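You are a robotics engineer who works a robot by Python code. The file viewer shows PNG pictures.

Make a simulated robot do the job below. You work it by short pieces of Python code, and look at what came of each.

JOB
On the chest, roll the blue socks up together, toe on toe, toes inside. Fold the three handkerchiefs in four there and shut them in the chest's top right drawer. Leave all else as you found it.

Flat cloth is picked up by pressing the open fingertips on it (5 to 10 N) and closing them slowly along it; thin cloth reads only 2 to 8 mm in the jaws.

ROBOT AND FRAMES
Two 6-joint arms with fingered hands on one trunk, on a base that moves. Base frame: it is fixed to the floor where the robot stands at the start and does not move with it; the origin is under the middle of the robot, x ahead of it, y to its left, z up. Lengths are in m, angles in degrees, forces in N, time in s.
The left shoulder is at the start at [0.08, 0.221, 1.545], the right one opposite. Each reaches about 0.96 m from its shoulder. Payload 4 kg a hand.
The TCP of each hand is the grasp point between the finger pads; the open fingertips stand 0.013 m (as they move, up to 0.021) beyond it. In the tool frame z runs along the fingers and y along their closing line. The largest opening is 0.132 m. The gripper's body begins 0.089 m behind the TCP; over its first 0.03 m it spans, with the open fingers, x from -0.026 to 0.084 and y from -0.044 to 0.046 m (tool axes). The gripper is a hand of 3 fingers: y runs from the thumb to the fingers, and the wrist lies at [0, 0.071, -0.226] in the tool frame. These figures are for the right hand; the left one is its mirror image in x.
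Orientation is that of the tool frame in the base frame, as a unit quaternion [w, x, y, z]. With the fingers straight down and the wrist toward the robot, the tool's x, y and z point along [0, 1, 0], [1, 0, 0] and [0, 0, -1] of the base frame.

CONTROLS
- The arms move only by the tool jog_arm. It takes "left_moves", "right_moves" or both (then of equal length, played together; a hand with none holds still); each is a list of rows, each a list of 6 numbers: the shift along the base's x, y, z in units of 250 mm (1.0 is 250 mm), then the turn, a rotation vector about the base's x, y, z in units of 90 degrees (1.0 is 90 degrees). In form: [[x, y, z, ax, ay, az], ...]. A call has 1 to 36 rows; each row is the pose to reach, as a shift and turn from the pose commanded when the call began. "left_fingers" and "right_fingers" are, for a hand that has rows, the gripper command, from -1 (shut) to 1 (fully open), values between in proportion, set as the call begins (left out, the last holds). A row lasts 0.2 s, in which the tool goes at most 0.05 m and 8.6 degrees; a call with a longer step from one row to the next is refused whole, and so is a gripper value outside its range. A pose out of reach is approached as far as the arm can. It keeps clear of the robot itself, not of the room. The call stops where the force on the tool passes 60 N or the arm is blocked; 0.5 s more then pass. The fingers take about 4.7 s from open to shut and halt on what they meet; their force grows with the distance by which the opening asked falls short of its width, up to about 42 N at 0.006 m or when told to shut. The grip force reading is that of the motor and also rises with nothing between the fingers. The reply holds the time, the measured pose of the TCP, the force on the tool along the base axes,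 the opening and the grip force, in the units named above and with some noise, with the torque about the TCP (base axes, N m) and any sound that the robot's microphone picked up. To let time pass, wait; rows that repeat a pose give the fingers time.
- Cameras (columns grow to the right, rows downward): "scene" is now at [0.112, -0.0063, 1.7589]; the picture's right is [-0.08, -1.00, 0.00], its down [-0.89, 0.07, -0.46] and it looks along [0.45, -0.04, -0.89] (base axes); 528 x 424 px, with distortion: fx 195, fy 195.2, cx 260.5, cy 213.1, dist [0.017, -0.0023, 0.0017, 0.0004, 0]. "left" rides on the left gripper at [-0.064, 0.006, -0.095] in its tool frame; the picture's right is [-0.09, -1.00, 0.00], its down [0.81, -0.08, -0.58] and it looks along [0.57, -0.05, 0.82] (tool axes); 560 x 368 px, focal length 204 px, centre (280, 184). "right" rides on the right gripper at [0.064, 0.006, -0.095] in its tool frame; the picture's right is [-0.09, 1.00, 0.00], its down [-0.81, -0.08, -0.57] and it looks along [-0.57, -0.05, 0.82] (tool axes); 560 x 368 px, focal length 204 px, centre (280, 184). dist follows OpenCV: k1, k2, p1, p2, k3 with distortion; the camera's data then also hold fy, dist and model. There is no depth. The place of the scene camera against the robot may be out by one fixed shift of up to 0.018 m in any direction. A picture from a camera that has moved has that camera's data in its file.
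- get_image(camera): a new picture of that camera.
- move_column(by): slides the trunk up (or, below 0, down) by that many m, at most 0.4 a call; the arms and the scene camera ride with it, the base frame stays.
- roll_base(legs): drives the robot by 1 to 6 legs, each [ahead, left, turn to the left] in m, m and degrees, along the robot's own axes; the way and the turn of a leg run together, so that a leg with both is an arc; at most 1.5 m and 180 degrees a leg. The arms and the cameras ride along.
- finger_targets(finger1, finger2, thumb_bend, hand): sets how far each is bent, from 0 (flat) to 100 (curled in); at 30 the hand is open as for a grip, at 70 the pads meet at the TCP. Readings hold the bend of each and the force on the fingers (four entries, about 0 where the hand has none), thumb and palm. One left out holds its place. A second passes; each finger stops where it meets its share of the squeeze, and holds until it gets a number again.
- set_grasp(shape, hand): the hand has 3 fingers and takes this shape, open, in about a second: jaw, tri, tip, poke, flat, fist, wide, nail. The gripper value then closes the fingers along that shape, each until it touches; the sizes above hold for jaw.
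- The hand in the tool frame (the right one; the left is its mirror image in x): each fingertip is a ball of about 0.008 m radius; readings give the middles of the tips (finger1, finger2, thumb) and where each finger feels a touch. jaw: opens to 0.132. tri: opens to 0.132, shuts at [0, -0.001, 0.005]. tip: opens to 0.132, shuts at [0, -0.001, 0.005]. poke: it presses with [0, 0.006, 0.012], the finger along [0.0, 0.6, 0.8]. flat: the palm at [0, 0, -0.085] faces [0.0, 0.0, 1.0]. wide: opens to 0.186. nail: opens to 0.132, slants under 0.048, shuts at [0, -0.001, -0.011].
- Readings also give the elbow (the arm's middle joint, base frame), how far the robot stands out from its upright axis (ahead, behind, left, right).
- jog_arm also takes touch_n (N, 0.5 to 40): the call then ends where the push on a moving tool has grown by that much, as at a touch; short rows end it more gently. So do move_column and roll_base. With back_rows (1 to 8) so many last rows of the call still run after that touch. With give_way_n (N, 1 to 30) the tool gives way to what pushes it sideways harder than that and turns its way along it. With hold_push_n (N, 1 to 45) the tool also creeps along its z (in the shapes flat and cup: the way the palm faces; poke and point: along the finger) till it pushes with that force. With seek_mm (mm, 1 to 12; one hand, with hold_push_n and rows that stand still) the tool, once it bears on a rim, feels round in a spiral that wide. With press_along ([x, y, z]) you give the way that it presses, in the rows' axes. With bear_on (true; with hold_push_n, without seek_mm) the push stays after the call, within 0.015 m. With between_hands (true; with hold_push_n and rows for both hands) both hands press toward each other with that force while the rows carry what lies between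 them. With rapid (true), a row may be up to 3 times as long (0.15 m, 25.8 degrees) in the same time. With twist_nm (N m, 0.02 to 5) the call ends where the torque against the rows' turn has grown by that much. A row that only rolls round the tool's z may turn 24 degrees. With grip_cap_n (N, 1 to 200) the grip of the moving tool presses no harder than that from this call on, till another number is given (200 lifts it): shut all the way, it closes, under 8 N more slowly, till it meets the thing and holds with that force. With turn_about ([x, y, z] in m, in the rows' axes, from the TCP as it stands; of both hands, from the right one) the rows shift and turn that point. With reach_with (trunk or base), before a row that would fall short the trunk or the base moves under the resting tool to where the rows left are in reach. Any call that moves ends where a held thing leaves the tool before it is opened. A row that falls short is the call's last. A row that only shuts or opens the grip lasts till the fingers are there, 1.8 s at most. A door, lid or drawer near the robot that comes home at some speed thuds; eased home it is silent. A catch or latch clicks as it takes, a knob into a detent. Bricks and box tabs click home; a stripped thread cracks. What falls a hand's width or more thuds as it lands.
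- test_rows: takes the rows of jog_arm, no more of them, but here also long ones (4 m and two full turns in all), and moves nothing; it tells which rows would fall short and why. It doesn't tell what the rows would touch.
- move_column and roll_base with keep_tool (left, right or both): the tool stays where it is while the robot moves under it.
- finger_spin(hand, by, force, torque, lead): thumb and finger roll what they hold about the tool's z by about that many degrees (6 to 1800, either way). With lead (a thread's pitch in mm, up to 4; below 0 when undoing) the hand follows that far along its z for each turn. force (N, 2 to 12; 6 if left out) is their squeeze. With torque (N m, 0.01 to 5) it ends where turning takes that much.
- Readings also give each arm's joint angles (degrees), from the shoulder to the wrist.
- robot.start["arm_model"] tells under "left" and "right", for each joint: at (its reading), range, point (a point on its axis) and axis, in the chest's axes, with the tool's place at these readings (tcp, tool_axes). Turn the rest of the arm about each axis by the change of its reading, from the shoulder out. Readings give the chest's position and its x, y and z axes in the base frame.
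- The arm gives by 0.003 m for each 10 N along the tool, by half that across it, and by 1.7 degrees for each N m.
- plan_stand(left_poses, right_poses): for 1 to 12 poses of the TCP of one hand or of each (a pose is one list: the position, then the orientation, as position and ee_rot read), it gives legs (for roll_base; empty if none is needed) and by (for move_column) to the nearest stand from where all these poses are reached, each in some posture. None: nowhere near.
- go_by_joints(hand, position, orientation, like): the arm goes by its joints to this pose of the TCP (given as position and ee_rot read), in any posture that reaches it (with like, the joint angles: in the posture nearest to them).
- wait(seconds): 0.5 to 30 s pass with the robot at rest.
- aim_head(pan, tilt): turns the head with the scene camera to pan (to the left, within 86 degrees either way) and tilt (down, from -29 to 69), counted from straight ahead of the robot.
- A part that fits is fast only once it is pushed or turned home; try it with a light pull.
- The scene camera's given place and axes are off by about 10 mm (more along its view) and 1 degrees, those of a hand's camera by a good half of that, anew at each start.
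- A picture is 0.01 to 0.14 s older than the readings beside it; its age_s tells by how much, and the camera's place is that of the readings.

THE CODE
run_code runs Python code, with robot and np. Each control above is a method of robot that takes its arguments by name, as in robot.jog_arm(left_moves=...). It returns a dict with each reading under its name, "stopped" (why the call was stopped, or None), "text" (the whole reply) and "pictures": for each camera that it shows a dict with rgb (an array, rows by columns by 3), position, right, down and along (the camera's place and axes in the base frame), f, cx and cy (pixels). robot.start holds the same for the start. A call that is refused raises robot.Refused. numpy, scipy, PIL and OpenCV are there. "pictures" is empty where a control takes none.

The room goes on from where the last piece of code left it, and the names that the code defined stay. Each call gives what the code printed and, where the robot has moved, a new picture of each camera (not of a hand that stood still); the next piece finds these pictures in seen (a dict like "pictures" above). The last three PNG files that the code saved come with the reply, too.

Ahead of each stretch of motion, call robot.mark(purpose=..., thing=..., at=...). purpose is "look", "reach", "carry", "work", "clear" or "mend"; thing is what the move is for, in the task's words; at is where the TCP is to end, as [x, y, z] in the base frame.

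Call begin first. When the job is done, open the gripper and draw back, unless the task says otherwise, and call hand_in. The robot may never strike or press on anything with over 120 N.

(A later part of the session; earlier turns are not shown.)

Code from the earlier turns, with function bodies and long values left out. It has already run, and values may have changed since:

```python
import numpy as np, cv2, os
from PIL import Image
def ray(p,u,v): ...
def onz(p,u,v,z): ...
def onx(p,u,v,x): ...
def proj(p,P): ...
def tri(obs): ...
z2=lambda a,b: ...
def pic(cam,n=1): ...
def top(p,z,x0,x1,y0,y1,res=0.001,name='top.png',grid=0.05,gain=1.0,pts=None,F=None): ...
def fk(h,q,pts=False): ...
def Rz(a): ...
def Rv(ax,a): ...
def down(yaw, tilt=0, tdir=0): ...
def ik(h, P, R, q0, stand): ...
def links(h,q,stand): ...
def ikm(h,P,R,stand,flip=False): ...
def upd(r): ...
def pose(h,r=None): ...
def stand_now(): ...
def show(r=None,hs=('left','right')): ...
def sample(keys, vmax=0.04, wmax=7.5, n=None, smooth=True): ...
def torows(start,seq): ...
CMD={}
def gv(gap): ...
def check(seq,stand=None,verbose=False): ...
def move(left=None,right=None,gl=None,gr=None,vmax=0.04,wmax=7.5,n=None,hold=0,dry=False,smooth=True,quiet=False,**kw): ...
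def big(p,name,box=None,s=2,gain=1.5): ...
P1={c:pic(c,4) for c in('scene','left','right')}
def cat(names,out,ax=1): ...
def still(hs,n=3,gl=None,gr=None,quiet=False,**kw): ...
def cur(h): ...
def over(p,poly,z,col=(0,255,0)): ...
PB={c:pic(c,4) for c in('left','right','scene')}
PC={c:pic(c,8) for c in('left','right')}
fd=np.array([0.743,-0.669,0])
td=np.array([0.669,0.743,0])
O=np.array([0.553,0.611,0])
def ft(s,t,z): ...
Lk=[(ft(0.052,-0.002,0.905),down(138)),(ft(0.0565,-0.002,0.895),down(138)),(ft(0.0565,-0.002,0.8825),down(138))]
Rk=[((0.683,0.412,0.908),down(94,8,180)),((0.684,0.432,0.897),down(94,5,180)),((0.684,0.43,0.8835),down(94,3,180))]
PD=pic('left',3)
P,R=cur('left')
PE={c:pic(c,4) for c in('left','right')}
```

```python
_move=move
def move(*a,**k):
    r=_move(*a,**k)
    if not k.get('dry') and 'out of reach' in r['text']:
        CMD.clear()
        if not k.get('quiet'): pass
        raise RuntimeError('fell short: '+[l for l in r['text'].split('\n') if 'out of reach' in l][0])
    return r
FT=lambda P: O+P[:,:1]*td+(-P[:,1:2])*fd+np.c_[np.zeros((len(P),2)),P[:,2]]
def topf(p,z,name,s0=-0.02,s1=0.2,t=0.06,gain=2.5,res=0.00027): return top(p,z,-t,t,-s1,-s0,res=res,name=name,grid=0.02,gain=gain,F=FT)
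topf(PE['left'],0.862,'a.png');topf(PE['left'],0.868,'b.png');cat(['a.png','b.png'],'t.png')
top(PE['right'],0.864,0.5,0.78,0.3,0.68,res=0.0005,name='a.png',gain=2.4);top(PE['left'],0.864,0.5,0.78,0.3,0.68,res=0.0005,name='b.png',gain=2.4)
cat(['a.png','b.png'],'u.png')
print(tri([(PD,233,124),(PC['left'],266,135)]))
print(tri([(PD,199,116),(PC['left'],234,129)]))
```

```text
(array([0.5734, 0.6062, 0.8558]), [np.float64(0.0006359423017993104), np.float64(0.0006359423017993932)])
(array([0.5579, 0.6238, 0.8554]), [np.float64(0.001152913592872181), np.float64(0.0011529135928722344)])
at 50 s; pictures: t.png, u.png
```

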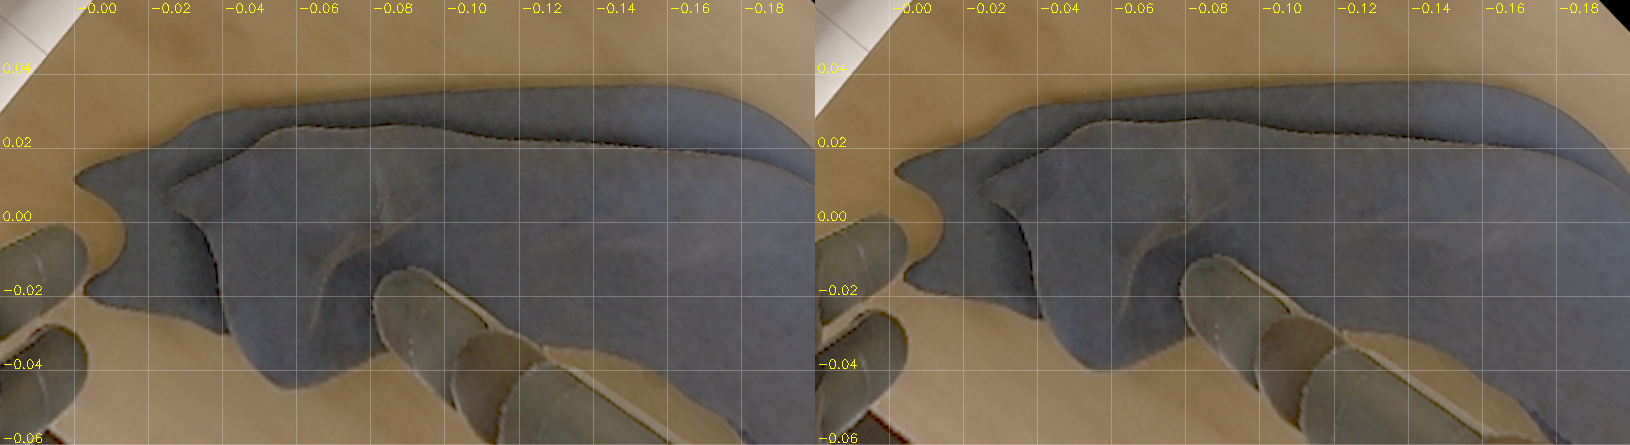

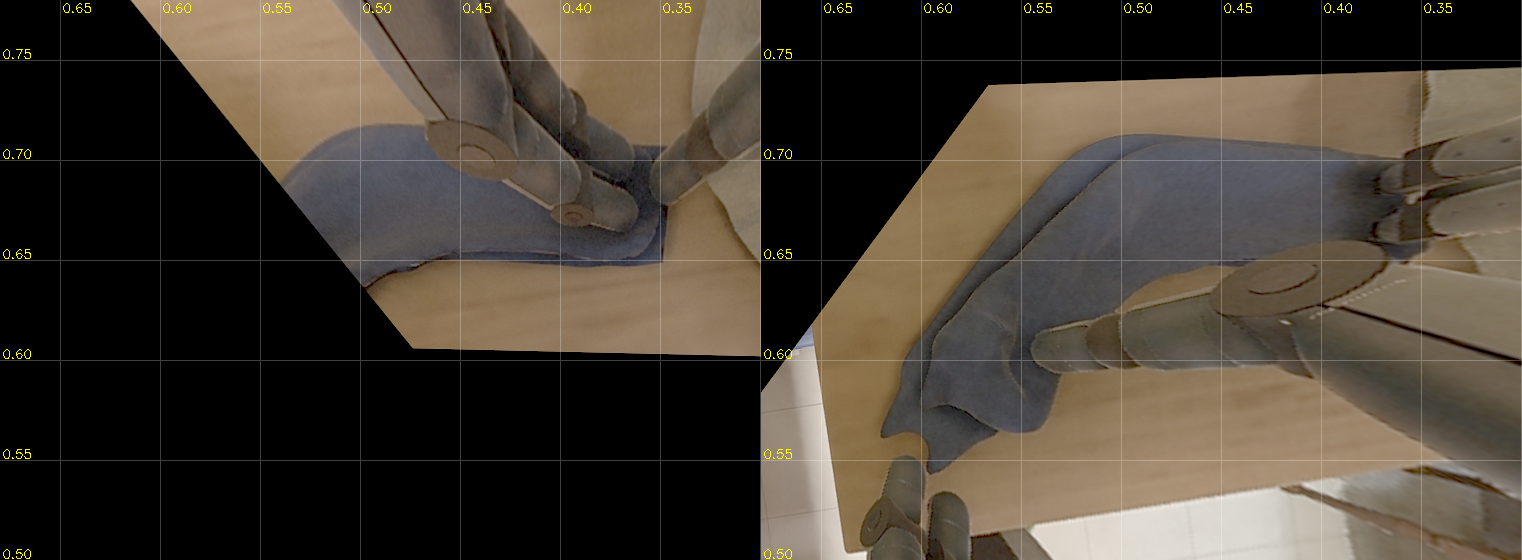

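```python
robot.mark(purpose='work',thing='upper toe onto lower toe',at=list(ft(0.045,0.004,0.884)))
Rl=down(138,8,138)
Lk=[(ft(0.062,-0.004,0.899),down(138,5,138)),(ft(0.068,-0.005,0.886),Rl)]
Rk=[((0.68,0.355,0.90),down(96,8,180)),((0.675,0.35,0.925),down(98,15,180))]
move(Lk,Rk,gl=0.035,vmax=0.012)
r=still(['left'],3,hold_push_n=3)
PD=pic('left',3)
P,R=cur('left')
move([(P-0.023*fd+0.009*td,R)],None,n=5,hold_push_n=3)
PE={c:pic(c,4) for c in('left',)}
big(PD,'a.png',(200,85,400,225),4,2.6);big(PE['left'],'b.png',(200,85,400,225),4,2.6);cat(['a.png','b.png'],'t.png')
topf(PE['left'],0.864,'u.png');
```

```text
t 51.8 stopped None stand [0.1557, 0.3664, 23.1] 1.4703
  left [0.6002 0.562  0.8861] yaw 138 z [ 0.1  -0.09 -0.99] F [-0.2, 0.1, 0.2] gap 0.0353 gf 0.1 ff [0.1, 0.0, 0.0, 0.0, 0.1, 0.1] q [-18.9, 0.0, 0.0, 97.2, 36.2, -64.7, 127.6]
  right [0.6749 0.35   0.9254] yaw 97 z [ 0.26 -0.   -0.97] F [0.0, 0.3, -0.1] gap 0.0062 gf 0.0 ff [0.1, 0.1, 0.1, 0.0, 0.1, 0.1] q [-14.7, -1.6, 0.0, 105.9, -45.9, -109.9, -68.7]
t 52.8 stopped None stand [0.1557, 0.3664, 23.1] 1.4703
  left [0.5998 0.5616 0.883 ] yaw 138 z [ 0.1  -0.09 -0.99] F [-0.3, 0.1, 0.4] gap 0.0353 gf 0.1 ff [0.0, 0.0, 0.0, 0.0, 0.0, 0.1] q [-18.9, 0.0, 0.0, 96.7, 36.3, -64.3, 127.3]
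t 54.5 stopped None stand [0.1557, 0.3664, 23.1] 1.4703
  left [0.5902 0.5833 0.8795] yaw 138 z [ 0.1  -0.09 -0.99] F [-0.2, -1.5, 3.7] gap 0.0353 gf 0.1 ff [0.1, 0.0, 0.1, 0.1, 0.1, 0.1] q [-15.5, -1.2, 0.0, 97.4, 38.0, -65.9, 124.0]
at 55 s; pictures: scene, right, left, t.png, u.png
```

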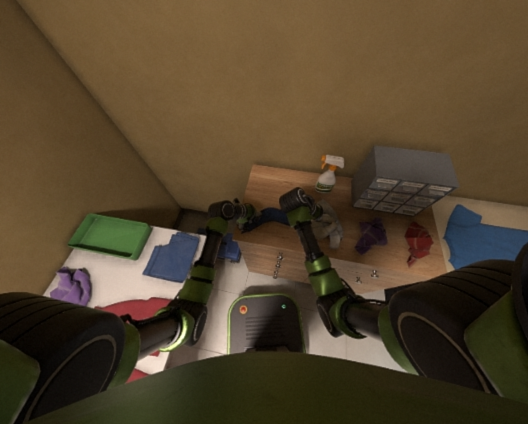

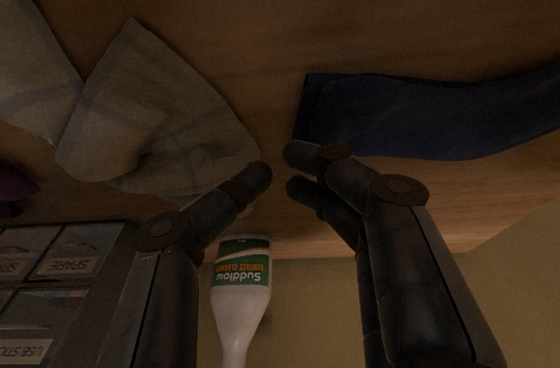

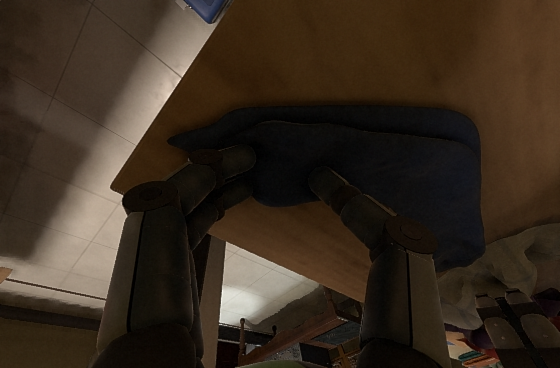

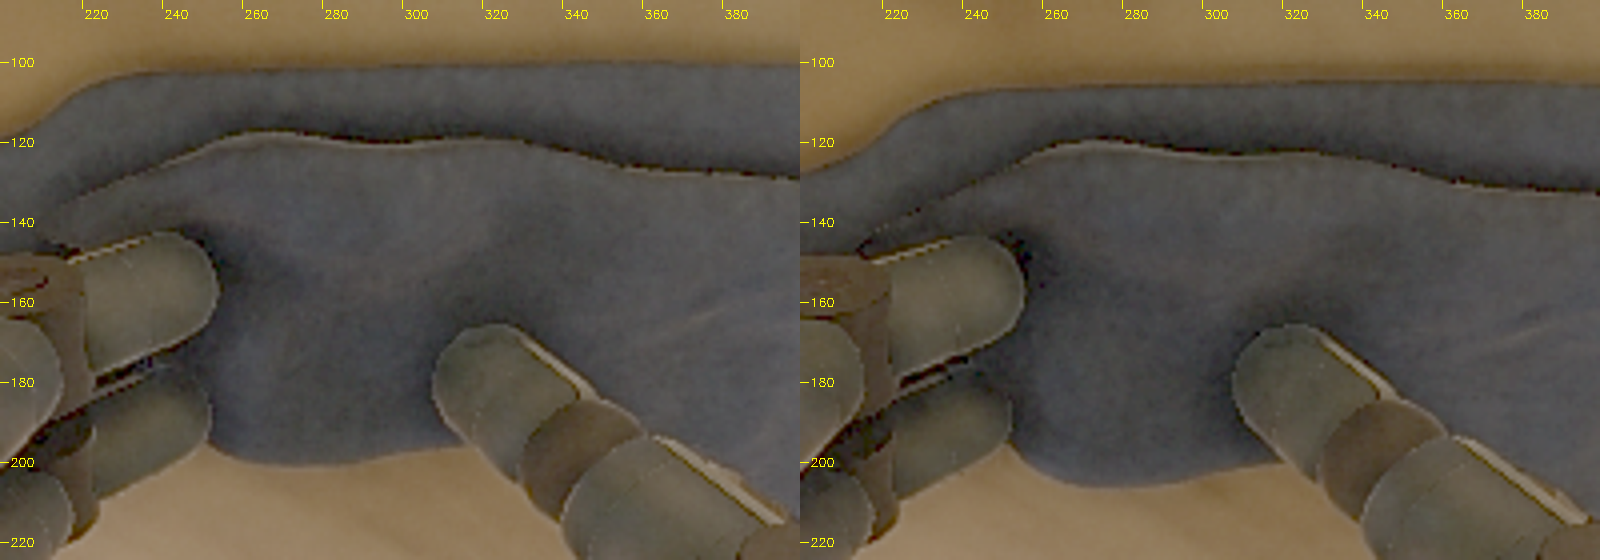

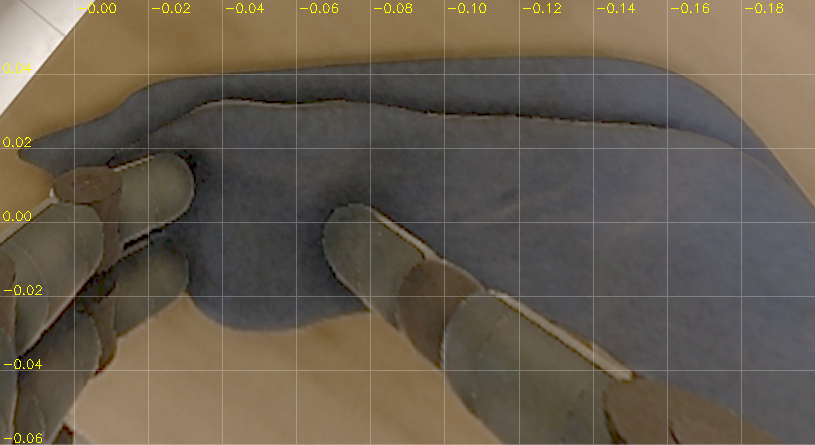

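```python
st=stand_now()
def campose(h,P,R):
    sx=1 if h=='right' else -1
    c=np.array([0.064*sx,0.006,-0.095]); al=np.array([-0.57*sx,-0.05,0.82]); rt=np.array([-0.09,1.0*sx,0]); dn=np.array([-0.81*sx,-0.08,-0.575])
    return dict(position=np.array(P)+R@c,along=R@al,right=R@rt,down=R@dn,f=204,cx=280,cy=184)
for P,R in(((0.52,0.40,0.93),down(125,35,215)),((0.53,0.37,0.93),down(125,35,215)),((0.55,0.35,0.93),down(125,30,215))):
    q,e=ikm('right',P,R,st);c=campose('right',P,R);print(q.round(0),round(e,3),links('right',q,st)[[3,5]],c['position'],proj(c,[(0.585,0.585,0.875),(0.68,0.49,0.88),(0.68,0.37,0.88)]).round(0).tolist())
for P,R in((ft(0.018,0,0.875),down(138)),(ft(0.055,0,0.895),down(138,50,-42)),(ft(0.05,0,0.88),down(138,35,138)),((0.68,0.45,0.9),down(100,45,-80)),((0.68,0.36,0.9),down(90,45,-90)),((0.68,0.42,0.88),down(90,35,90))):
    q,e=ikm('left',P,R,st);print('L',q.round(0),round(e,3),links('left',q,st)[[3,5]].tolist())
```

```text
[-50. -28.   0. 123. -51. -96. -44.] 0.0 [[0.2718 0.055  1.1227]
 [0.3734 0.3837 1.1148]] [0.429  0.3436 0.9711] [[370.0, 177.0], [275.0, 193.0], [188.0, 183.0]]
[-44. -33.   0. 126. -51. -90. -47.] 0.0 [[0.2478 0.038  1.1338]
 [0.3834 0.3537 1.1148]] [0.439  0.3136 0.9711] [[390.0, 177.0], [295.0, 193.0], [215.0, 183.0]]
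[-32. -31.   0. 127. -48. -86. -59.] 0.0 [[0.2226 0.0593 1.1306]
 [0.417  0.3432 1.1254]] [0.4622 0.2959 0.9803] [[414.0, 185.0], [315.0, 202.0], [237.0, 189.0]]
L [-16.  -1.   0.  98.  31. -71. 128.] 0.0 [[0.17244177530165047, 0.6039508844716847, 1.0950239904267542], [0.5138699419243848, 0.6463431885771004, 1.1005570776265905]]
L [-35.  30.   0.  54.  -5. -93. 150.] 0.0 [[0.35881736395260266, 0.5559027296007171, 1.1662759962342024], [0.6885640673432303, 0.48907912949139665, 1.094162048796695]]
L [ -5.  -7.   0.  92.  76. -60.  92.] 0.0 [[0.13117813574658793, 0.5966899365897458, 1.0938079773212055], [0.45098123994071704, 0.702914555416626, 1.0242028925850524]]
L [-48.  46.   0.  29.  -4. -78. 126.] 0.0 [[0.40843549108010657, 0.47639127660901137, 1.2356379353562037], [0.6990900340857445, 0.34219476963610435, 1.1095031067766628]]
L [-56.  55.   0.  12.  -4. -67. 124.] 0.011 [[0.4163855453622918, 0.4218181898712335, 1.2850252890203642], [0.6680030487681773, 0.25936764935714796, 1.1156227417341822]]
L [-22.  31.   0.  40.  76. -86.  72.] 0.0 [[0.3684576935187319, 0.6030694126840893, 1.1702033343696066], [0.6800218362974914, 0.6073043935731306, 1.0242156291380158]]
at 55 s; pictures: none, as the robot has not moved
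```

```python
robot.mark(purpose='reach',thing='toes of both blue socks',at=list(ft(0.018,0.003,0.878)))
Lk=[(ft(0.04,0.004,0.893),down(138,5,138)),(ft(0.02,0.003,0.893),down(138)),(ft(0.018,0.003,0.880),down(138))]
Rk=[((0.63,0.355,0.935),down(106,21,195)),((0.57,0.365,0.935),down(118,30,208)),((0.53,0.37,0.93),down(125,35,215))]
move(Lk,Rk,dry=True)
move(Lk,Rk,gl=0.024,gr=0.08,vmax=0.02)
r=still(['left'],3,hold_push_n=6)
PF={c:pic(c,4) for c in('left','right')}
big(PF['left'],'a.png',(200,85,400,225),4,2.6);big(PF['right'],'b.png',(300,110,500,250),4,2.2);cat(['a.png','b.png'],'t.png')
```

```text
left rows 6 max err 0.0000 at 4 end err 0.0000 min [-16.  -1.   0.  98.  31. -73. 126.] max [-16.  -0.   0. 100.  36. -68. 129.] elbow [0.1748 0.6044 1.0952]
right rows 6 max err 0.0000 at 1 end err 0.0000 min [ -44.  -33.    0.  111.  -51. -107.  -68.] max [-17.  -6.   0. 126. -46. -90. -47.] elbow [0.2478 0.038  1.1338]
every row is in reach
left fingertips at the last pose, as now bent (base frame): [[0.558, 0.626, 0.874], [0.541, 0.609, 0.874], [0.587, 0.583, 0.876]]
right fingertips at the last pose, as now bent (base frame): [[0.518, 0.375, 0.919], [0.534, 0.386, 0.933], [0.539, 0.361, 0.927]]
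t 55.8 stopped stopped in row 4 (left hand): the held thing left the tool; the commanded pose is now the measured one stand [0.1557, 0.3664, 23.1] 1.4703
  left [0.5824 0.5888 0.8926] yaw 138 z [ 0.05 -0.05 -1.  ] F [-0.1, -0.5, -0.4] gap 0.0238 gf 0.0 ff [0.1, 0.0, 0.0, 0.0, 0.1, 0.0] q [-16.0, -0.6, 0.0, 99.9, 34.1, -70.4, 127.8]
  right [0.6204 0.3563 0.936 ] yaw 107 z [ 0.36  0.11 -0.92] F [0.0, -0.1, -0.1] gap 0.0809 gf 0.0 ff [0.0, 0.0, 0.1, 0.0, 0.0, 0.0] q [-22.3, -14.1, 0.0, 118.4, -46.3, -102.5, -65.1]
t 56.9 stopped None stand [0.1557, 0.3664, 23.1] 1.4703
  left [0.5828 0.5888 0.8852] yaw 138 z [ 0.05 -0.05 -1.  ] F [-0.1, -0.1, 0.0] gap 0.0238 gf 0.1 ff [0.0, 0.0, 0.0, 0.0, 0.0, 0.0] q [-16.0, -0.6, 0.0, 98.7, 34.3, -69.4, 127.1]
at 57 s; pictures: scene, right, left, t.png
```

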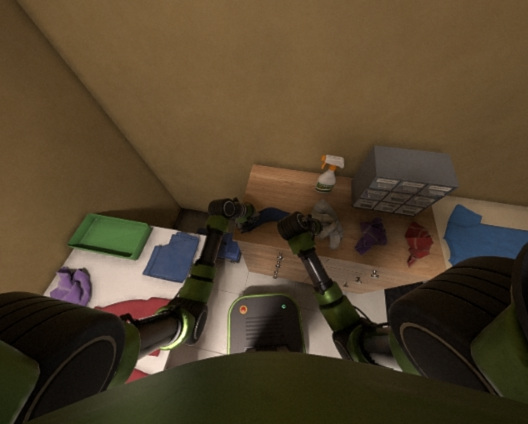

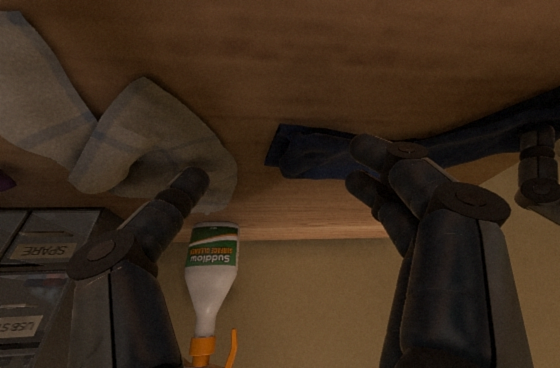

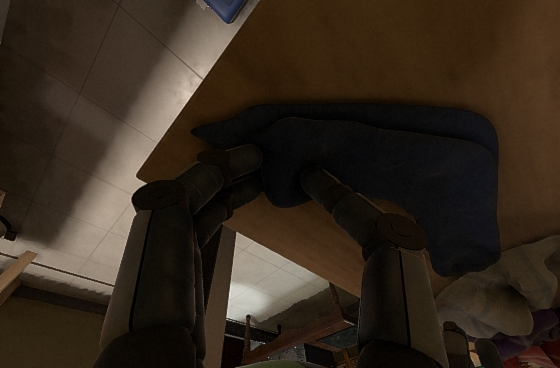

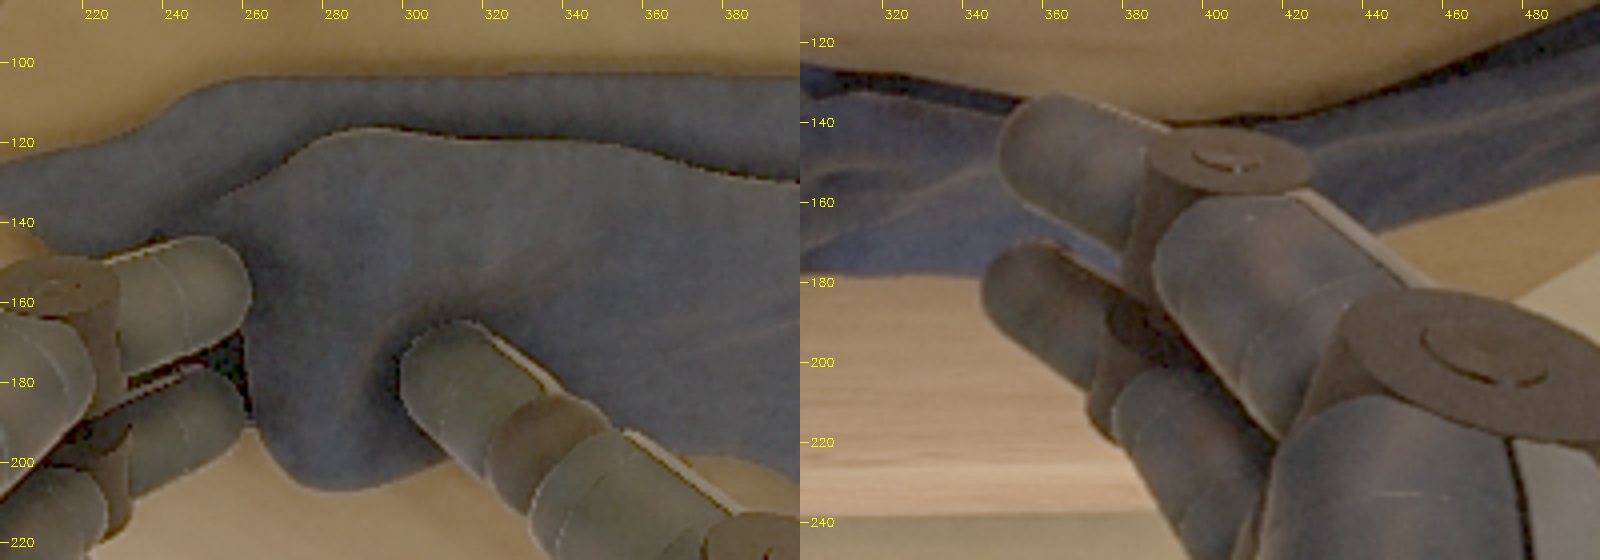

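```python
def move(*a,ok=False,**k):
    r=_move(*a,**k)
    if k.get('dry'): return r
    if 'out of reach' in r['text']:
        CMD.clear(); raise RuntimeError('fell short: '+[l for l in r['text'].split('\n') if 'out of reach' in l][0])
    if r['stopped'] and not ok and 'touch_n' not in k: raise RuntimeError('stopped: '+r['stopped'])
    return r
Lk=[(ft(0.028,0.003,0.893),down(138,2,138)),(ft(0.018,0.003,0.891),down(138)),(ft(0.017,0.003,0.879),down(138))]
Rk=[((0.59,0.36,0.935),down(113,26,203)),((0.56,0.366,0.934),down(119,31,209)),((0.53,0.37,0.93),down(125,35,215))]
move(Lk,Rk,vmax=0.02)
r=still(['left'],3,hold_push_n=6)
PF={c:pic(c,4) for c in('left','right')}
big(PF['left'],'a.png',(200,85,400,225),4,2.6);big(PF['right'],'b.png',(320,110,520,250),4,2.2);cat(['a.png','b.png'],'t.png')
```

```text
t 58.7 stopped None stand [0.1557, 0.3664, 23.1] 1.4703
  left [0.5682 0.6011 0.879 ] yaw 138 z [ 0.01  0.   -1.  ] F [0.1, -0.1, 0.2] gap 0.0238 gf 0.0 ff [0.0, 0.0, 0.0, 0.0, 0.0, 0.0] q [-15.7, -1.2, 0.0, 99.2, 31.0, -71.6, 127.6]
  right [0.5306 0.3695 0.9306] yaw 125 z [ 0.47  0.33 -0.82] F [0.6, 0.3, 0.6] gap 0.0809 gf 0.0 ff [0.0, 0.1, 0.0, 0.1, 0.1, 0.0] q [-44.0, -32.6, 0.0, 125.8, -51.3, -90.5, -46.4]
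t 59.6 stopped None stand [0.1557, 0.3664, 23.1] 1.4704
  left [0.5685 0.6011 0.8765] yaw 138 z [ 0.01 -0.   -1.  ] F [-0.8, -0.1, 5.4] gap 0.0249 gf 0.1 ff [0.0, 0.1, 0.1, 0.0, 0.0, 0.0] q [-15.6, -1.2, 0.0, 98.7, 31.3, -71.0, 127.2]
at 60 s; pictures: scene, right, left, t.png
```

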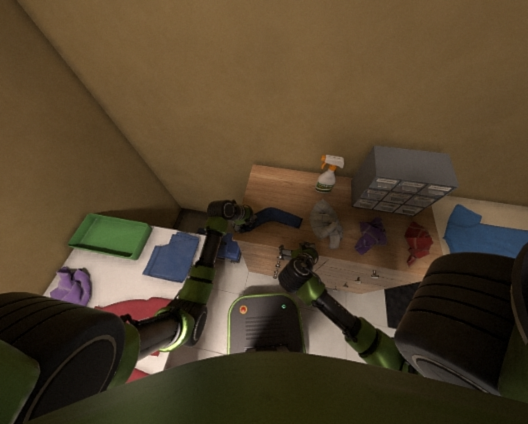

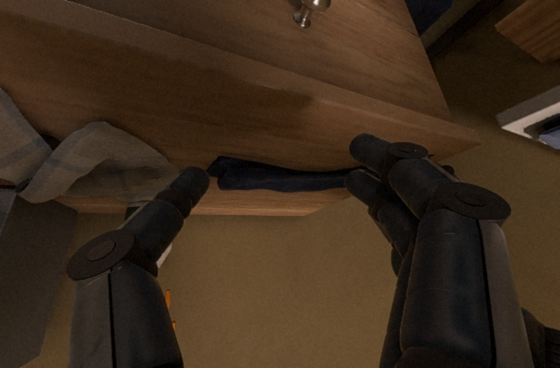

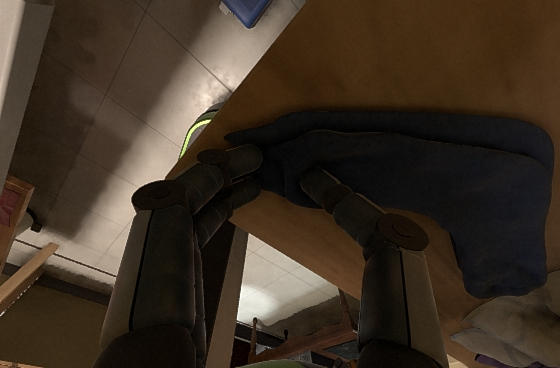

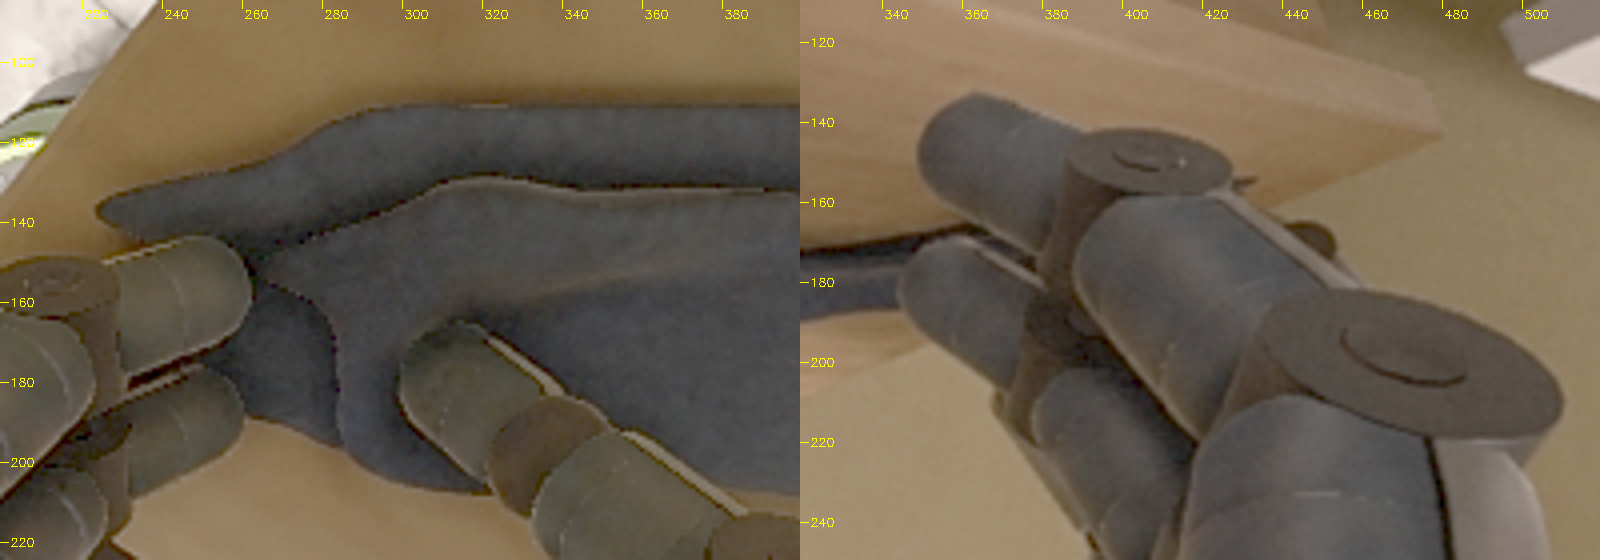

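```python
r=still(['left'],5,gl=0,hold_push_n=6,grip_cap_n=20)
print(r['left_fingertips'])
PF={c:pic(c,4) for c in('left',)}
big(PF['left'],'t.png',(200,85,400,225),5,2.6)
st=stand_now()
for P,R in(((0.50,0.42,0.93),down(150,35,235)),((0.52,0.42,0.935),down(148,30,235)),((0.51,0.41,0.935),down(148,30,235))):
    q,e=ikm('right',P,R,st);c=campose('right',P,R);print(q.round(0),round(e,3),links('right',q,st)[[3,5]].round(3).tolist(),c['position'],proj(c,[(0.585,0.585,0.875),(0.64,0.53,0.88),(0.68,0.49,0.88),(0.68,0.37,0.88)]).round(0).tolist())
```

```text
t 62.1 stopped None stand [0.1557, 0.3664, 23.1] 1.4703
  left [0.5684 0.6012 0.8761] yaw 138 z [ 0.01  0.   -1.  ] F [0.8, -0.4, 5.2] gap 0.0 gf 19.9 ff [0.0, 0.1, 0.1, 0.1, 0.1, 0.0] q [-15.8, -1.1, 0.0, 98.6, 30.9, -71.3, 127.5]
[[-0.0121, 0.0052, 0.0043], [0.012, -0.0019, 0.0028], [0.0, -0.0052, 0.0034]]
[-49. -34.   0. 126. -51. -75. -59.] 0.0 [[0.259, 0.024, 1.138], [0.365, 0.35, 1.111]] [0.4382 0.3325 0.971 ] [[297.0, 189.0], [244.0, 190.0], [202.0, 188.0], [90.0, 155.0]]
[-42. -30.   0. 126. -46. -77. -70.] 0.0 [[0.248, 0.054, 1.126], [0.396, 0.365, 1.129]] [0.4587 0.337  0.9852] [[312.0, 193.0], [257.0, 195.0], [215.0, 194.0], [106.0, 157.0]]
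[-43. -32.   0. 128. -47. -78. -68.] 0.0 [[0.247, 0.041, 1.132], [0.386, 0.355, 1.129]] [0.4487 0.327  0.9852] [[309.0, 197.0], [257.0, 199.0], [216.0, 198.0], [115.0, 165.0]]
at 62 s; pictures: scene, left, t.png
```

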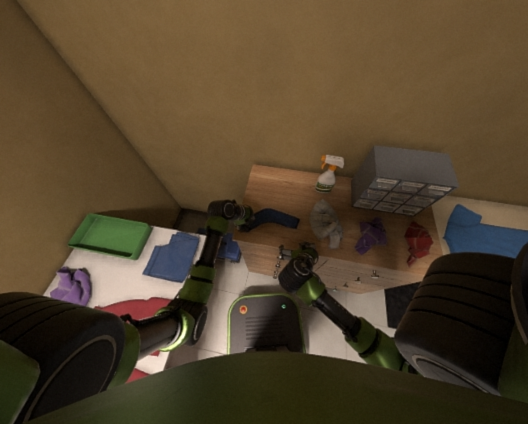

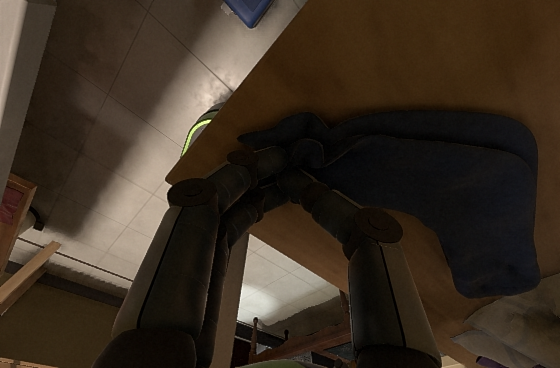

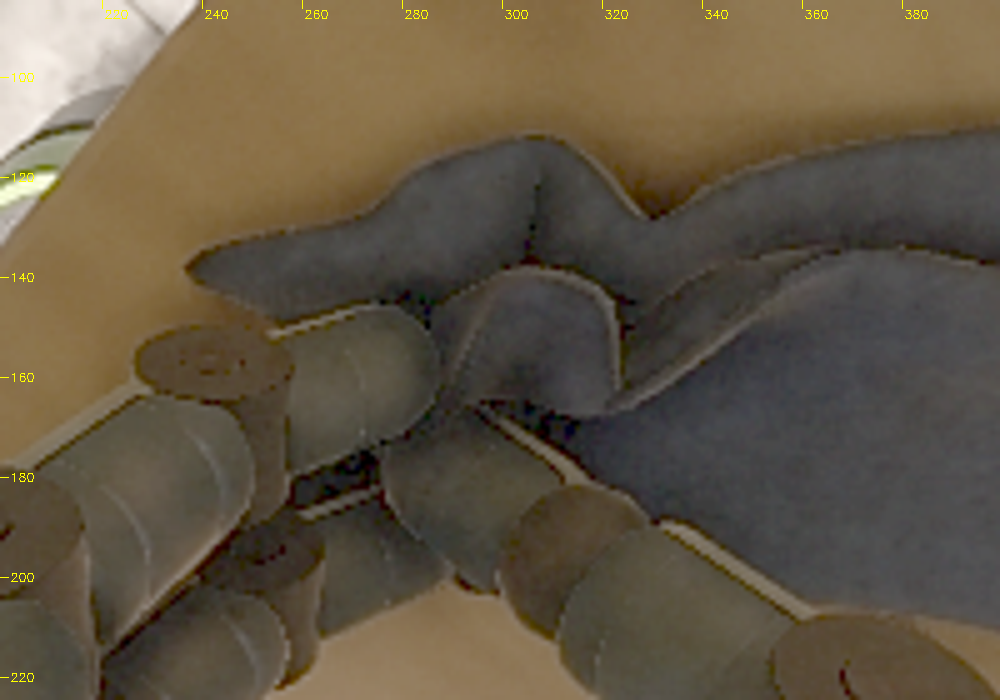

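```python
robot.mark(purpose='work',thing='roll the blue socks from the toes',at=list(ft(0.055,0.003,0.9)))
Lk=[(ft(0.019,0.003,0.887),down(138,8,-42)),(ft(0.028,0.003,0.897),down(138,22,-42))]
Rk=[((0.522,0.395,0.933),down(137,33,226)),((0.515,0.425,0.935),down(150,32,237))]
move(Lk,Rk,vmax=0.02,wmax=5)
def two(lb=(200,85,400,225),rb=(220,130,400,256),n=5,sl=4,sr=4.45):
    P={c:pic(c,n) for c in('left','right')}
    big(P['left'],'a.png',lb,sl,2.6);big(P['right'],'b.png',rb,sr,2.4);cat(['a.png','b.png'],'t.png');return P
PG=two()
```

```text
t 64.0 stopped None stand [0.1557, 0.3664, 23.1] 1.4703
  left [0.5754 0.5943 0.8953] yaw 138 z [-0.28  0.25 -0.93] F [-0.4, 0.5, 0.1] gap 0.0 gf 20.4 ff [0.0, 0.0, 0.0, 0.0, 0.1, 0.1] q [-25.4, 10.3, 0.0, 89.9, 11.6, -86.5, 141.1]
  right [0.5152 0.4246 0.9356] yaw 150 z [ 0.29  0.44 -0.85] F [0.6, 0.4, 0.8] gap 0.0809 gf 0.0 ff [0.1, 0.0, 0.0, 0.1, 0.1, 0.0] q [-43.4, -31.4, 0.0, 126.8, -47.1, -74.8, -67.4]
at 64 s; pictures: scene, right, left, t.png
```

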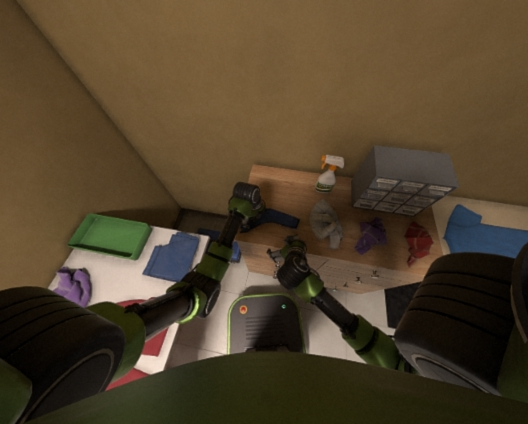

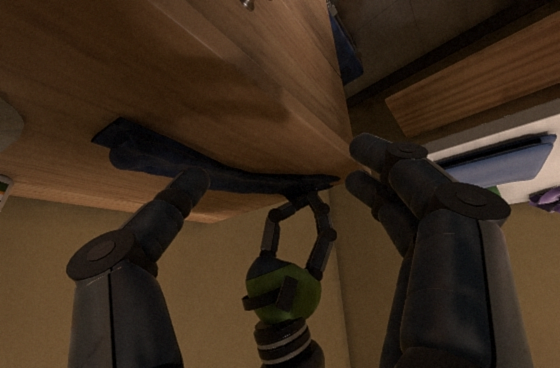

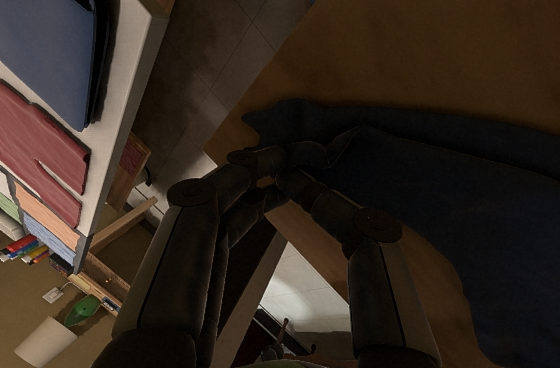

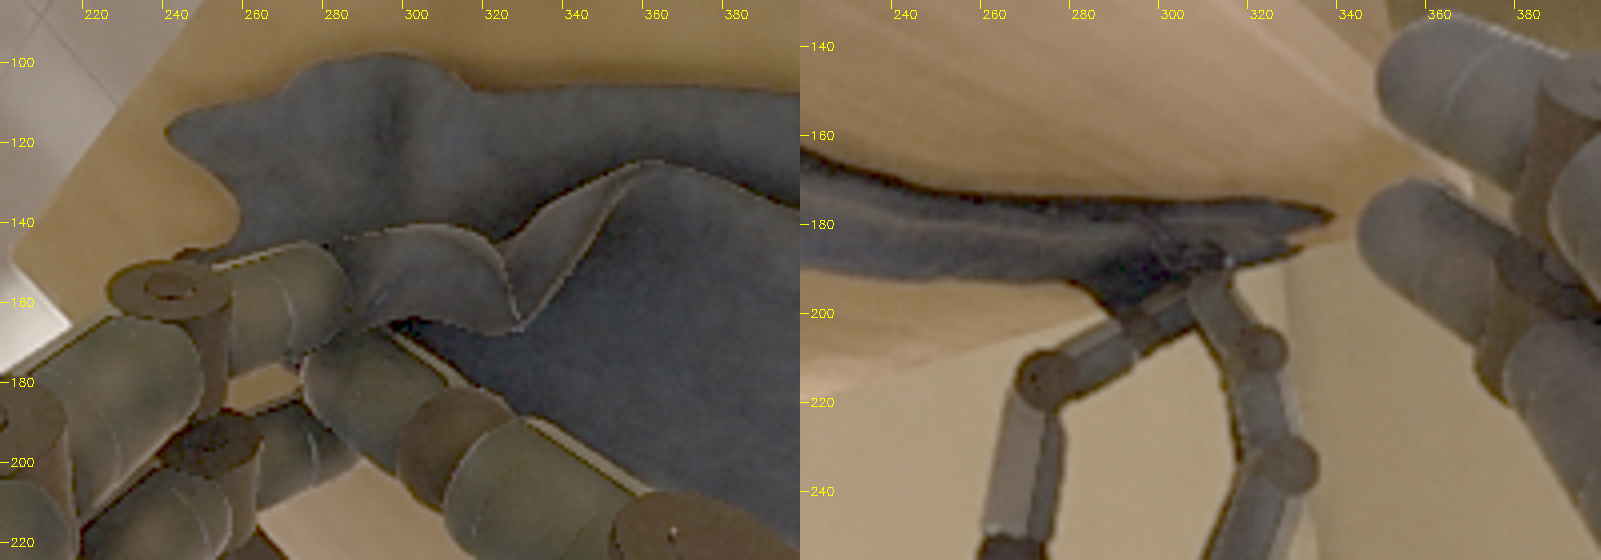

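```python
topf(PG['left'],0.861,'a.png',s0=-0.04,s1=0.24,t=0.07,res=0.0003,gain=2.8);
def flip(p,name,box,s,gain):
    big(p,name,box,s,gain); Image.open(name).rotate(180).save(name)
flip(pic('right',10),'b.png',(240,150,360,230),6,2.8)
cat(['a.png','b.png'],'t.png')
top(pic('scene',4),0.861,0.45,0.8,0.25,0.7,res=0.0005,name='u.png',gain=2);
```

```text
at 64 s; pictures: t.png, u.png
```

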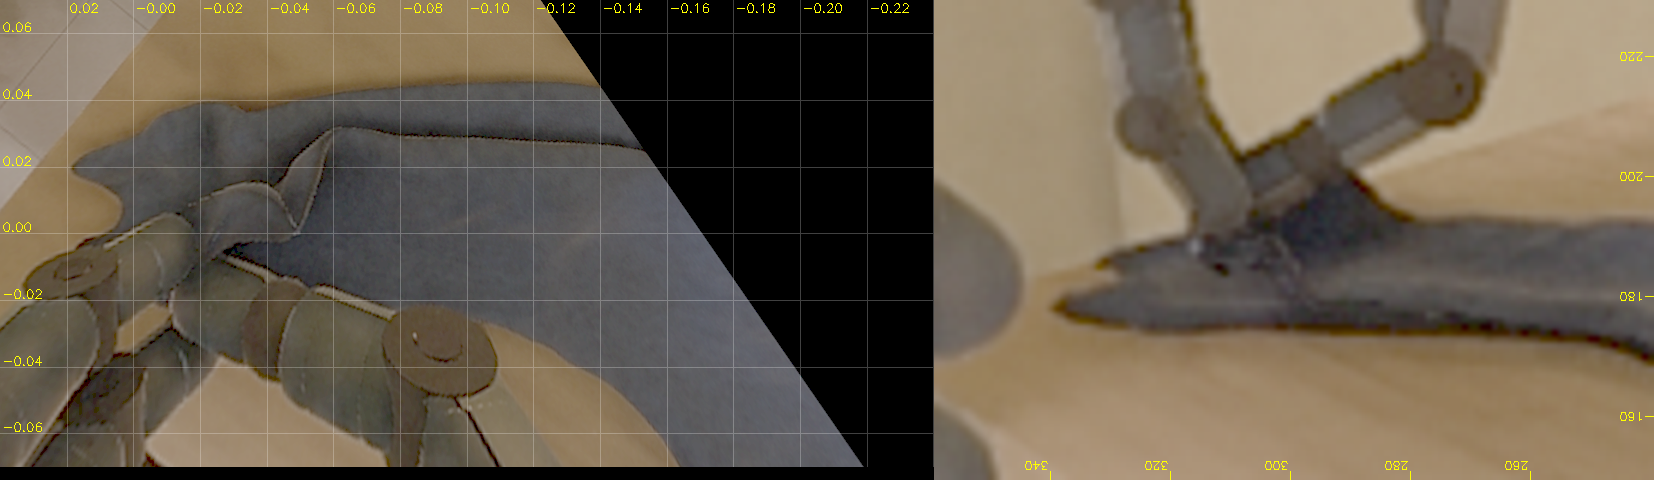

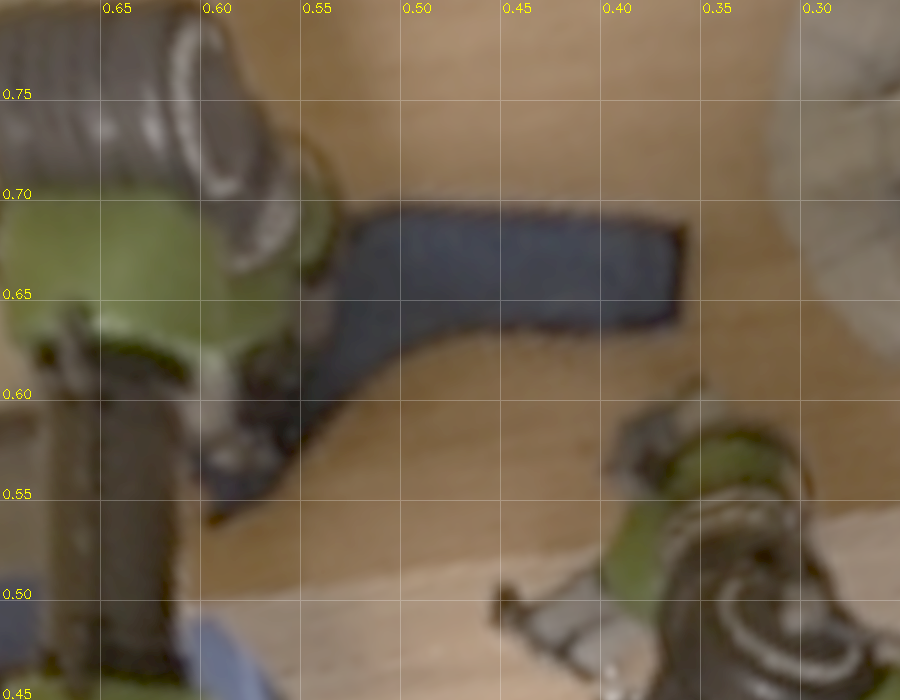

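```python
robot.mark(purpose='carry',thing='upper toe onto lower toe',at=list(ft(-0.004,0.011,0.884)))
Lk=[(ft(0.010,0.009,0.894),down(138,12,-42)),(ft(-0.004,0.012,0.884),down(138))]
move(Lk,None,vmax=0.012,wmax=5)
PH=two()
topf(PH['left'],0.864,'u.png',s0=-0.04,s1=0.24,t=0.07,res=0.0003,gain=2.8);
```

```text
t 65.5 stopped None stand [0.1557, 0.3664, 23.1] 1.4703
  left [0.558  0.6228 0.8824] yaw 138 z [-0.01 -0.01 -1.  ] F [0.0, -0.2, 0.1] gap 0.0 gf 20.0 ff [0.1, 0.1, 0.0, 0.0, 0.0, 0.1] q [-12.1, -1.7, 0.0, 100.4, 32.3, -74.8, 125.1]
at 66 s; pictures: scene, left, t.png, u.png
```

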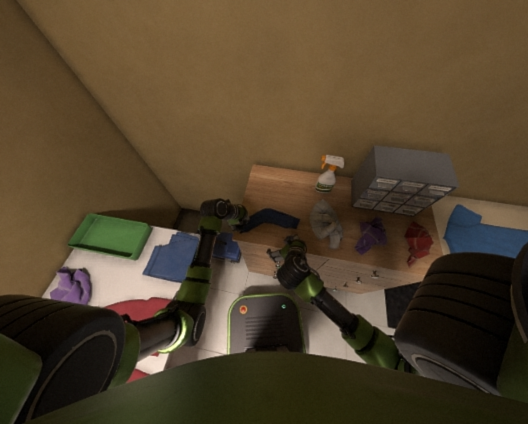

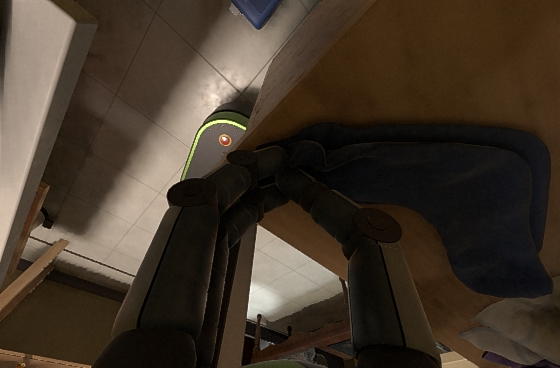

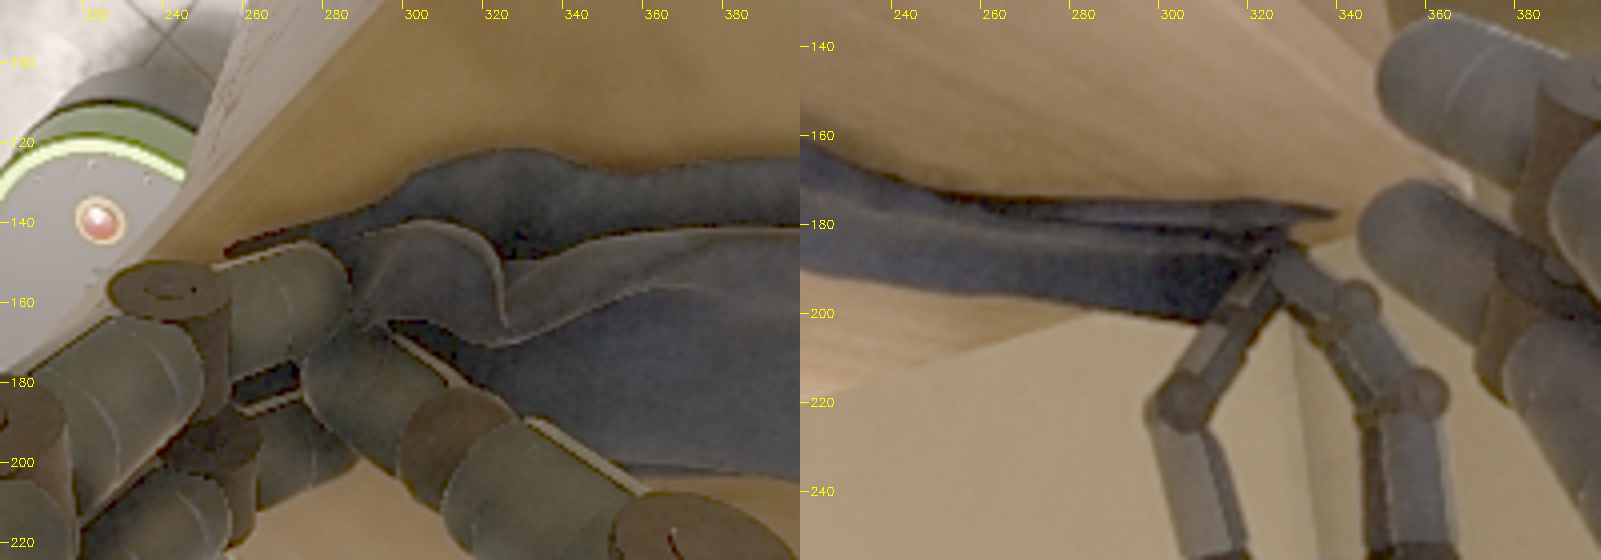

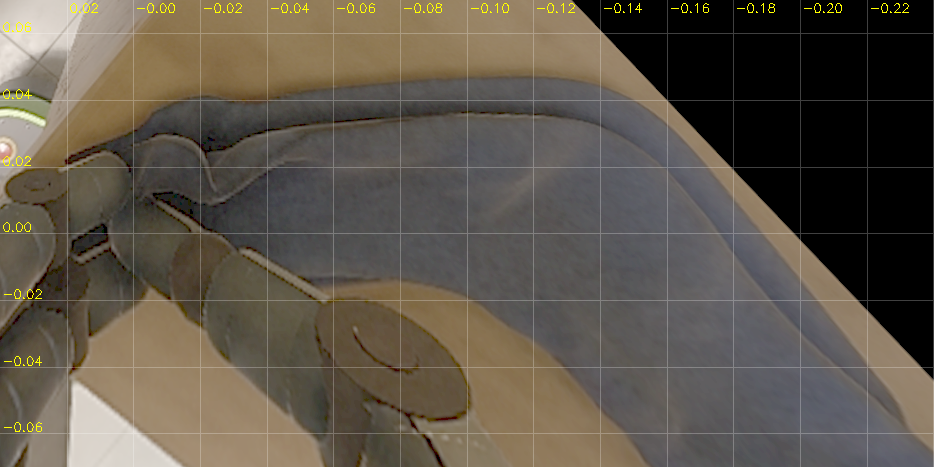

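```python
robot.mark(purpose='reach',thing='toes of both blue socks',at=list(ft(-0.006,0.006,0.88)))
Lk=[(ft(-0.005,0.011,0.889),down(138,2,-42)),(ft(-0.006,0.008,0.905),down(140,6,-40))]
move(Lk,None,gl=0.045,vmax=0.006,hold=1)
PI=two()
topf(PI['left'],0.862,'u.png',s0=-0.08,s1=0.24,t=0.07,res=0.0003,gain=2.8);
big(PG['left'],'a.png',(170,110,250,190),6,2.5);big(PE['left'],'b.png',(80,150,160,230),6,2.5);big(P1['left'],'c.png',(170,70,250,150),6,2.5);cat(['a.png','b.png','c.png'],'v.png')
```

```text
t 67.2 stopped None stand [0.1557, 0.3664, 23.1] 1.4703
  left [0.5537 0.6213 0.9033] yaw 140 z [-0.08  0.07 -0.99] F [-0.3, -0.3, -0.4] gap 0.0454 gf 0.1 ff [0.0, 0.1, 0.1, 0.0, 0.1, 0.0] q [-15.3, -0.2, 0.0, 103.2, 25.0, -79.8, 132.7]
at 67 s; pictures: scene, left, t.png, u.png, v.png
```

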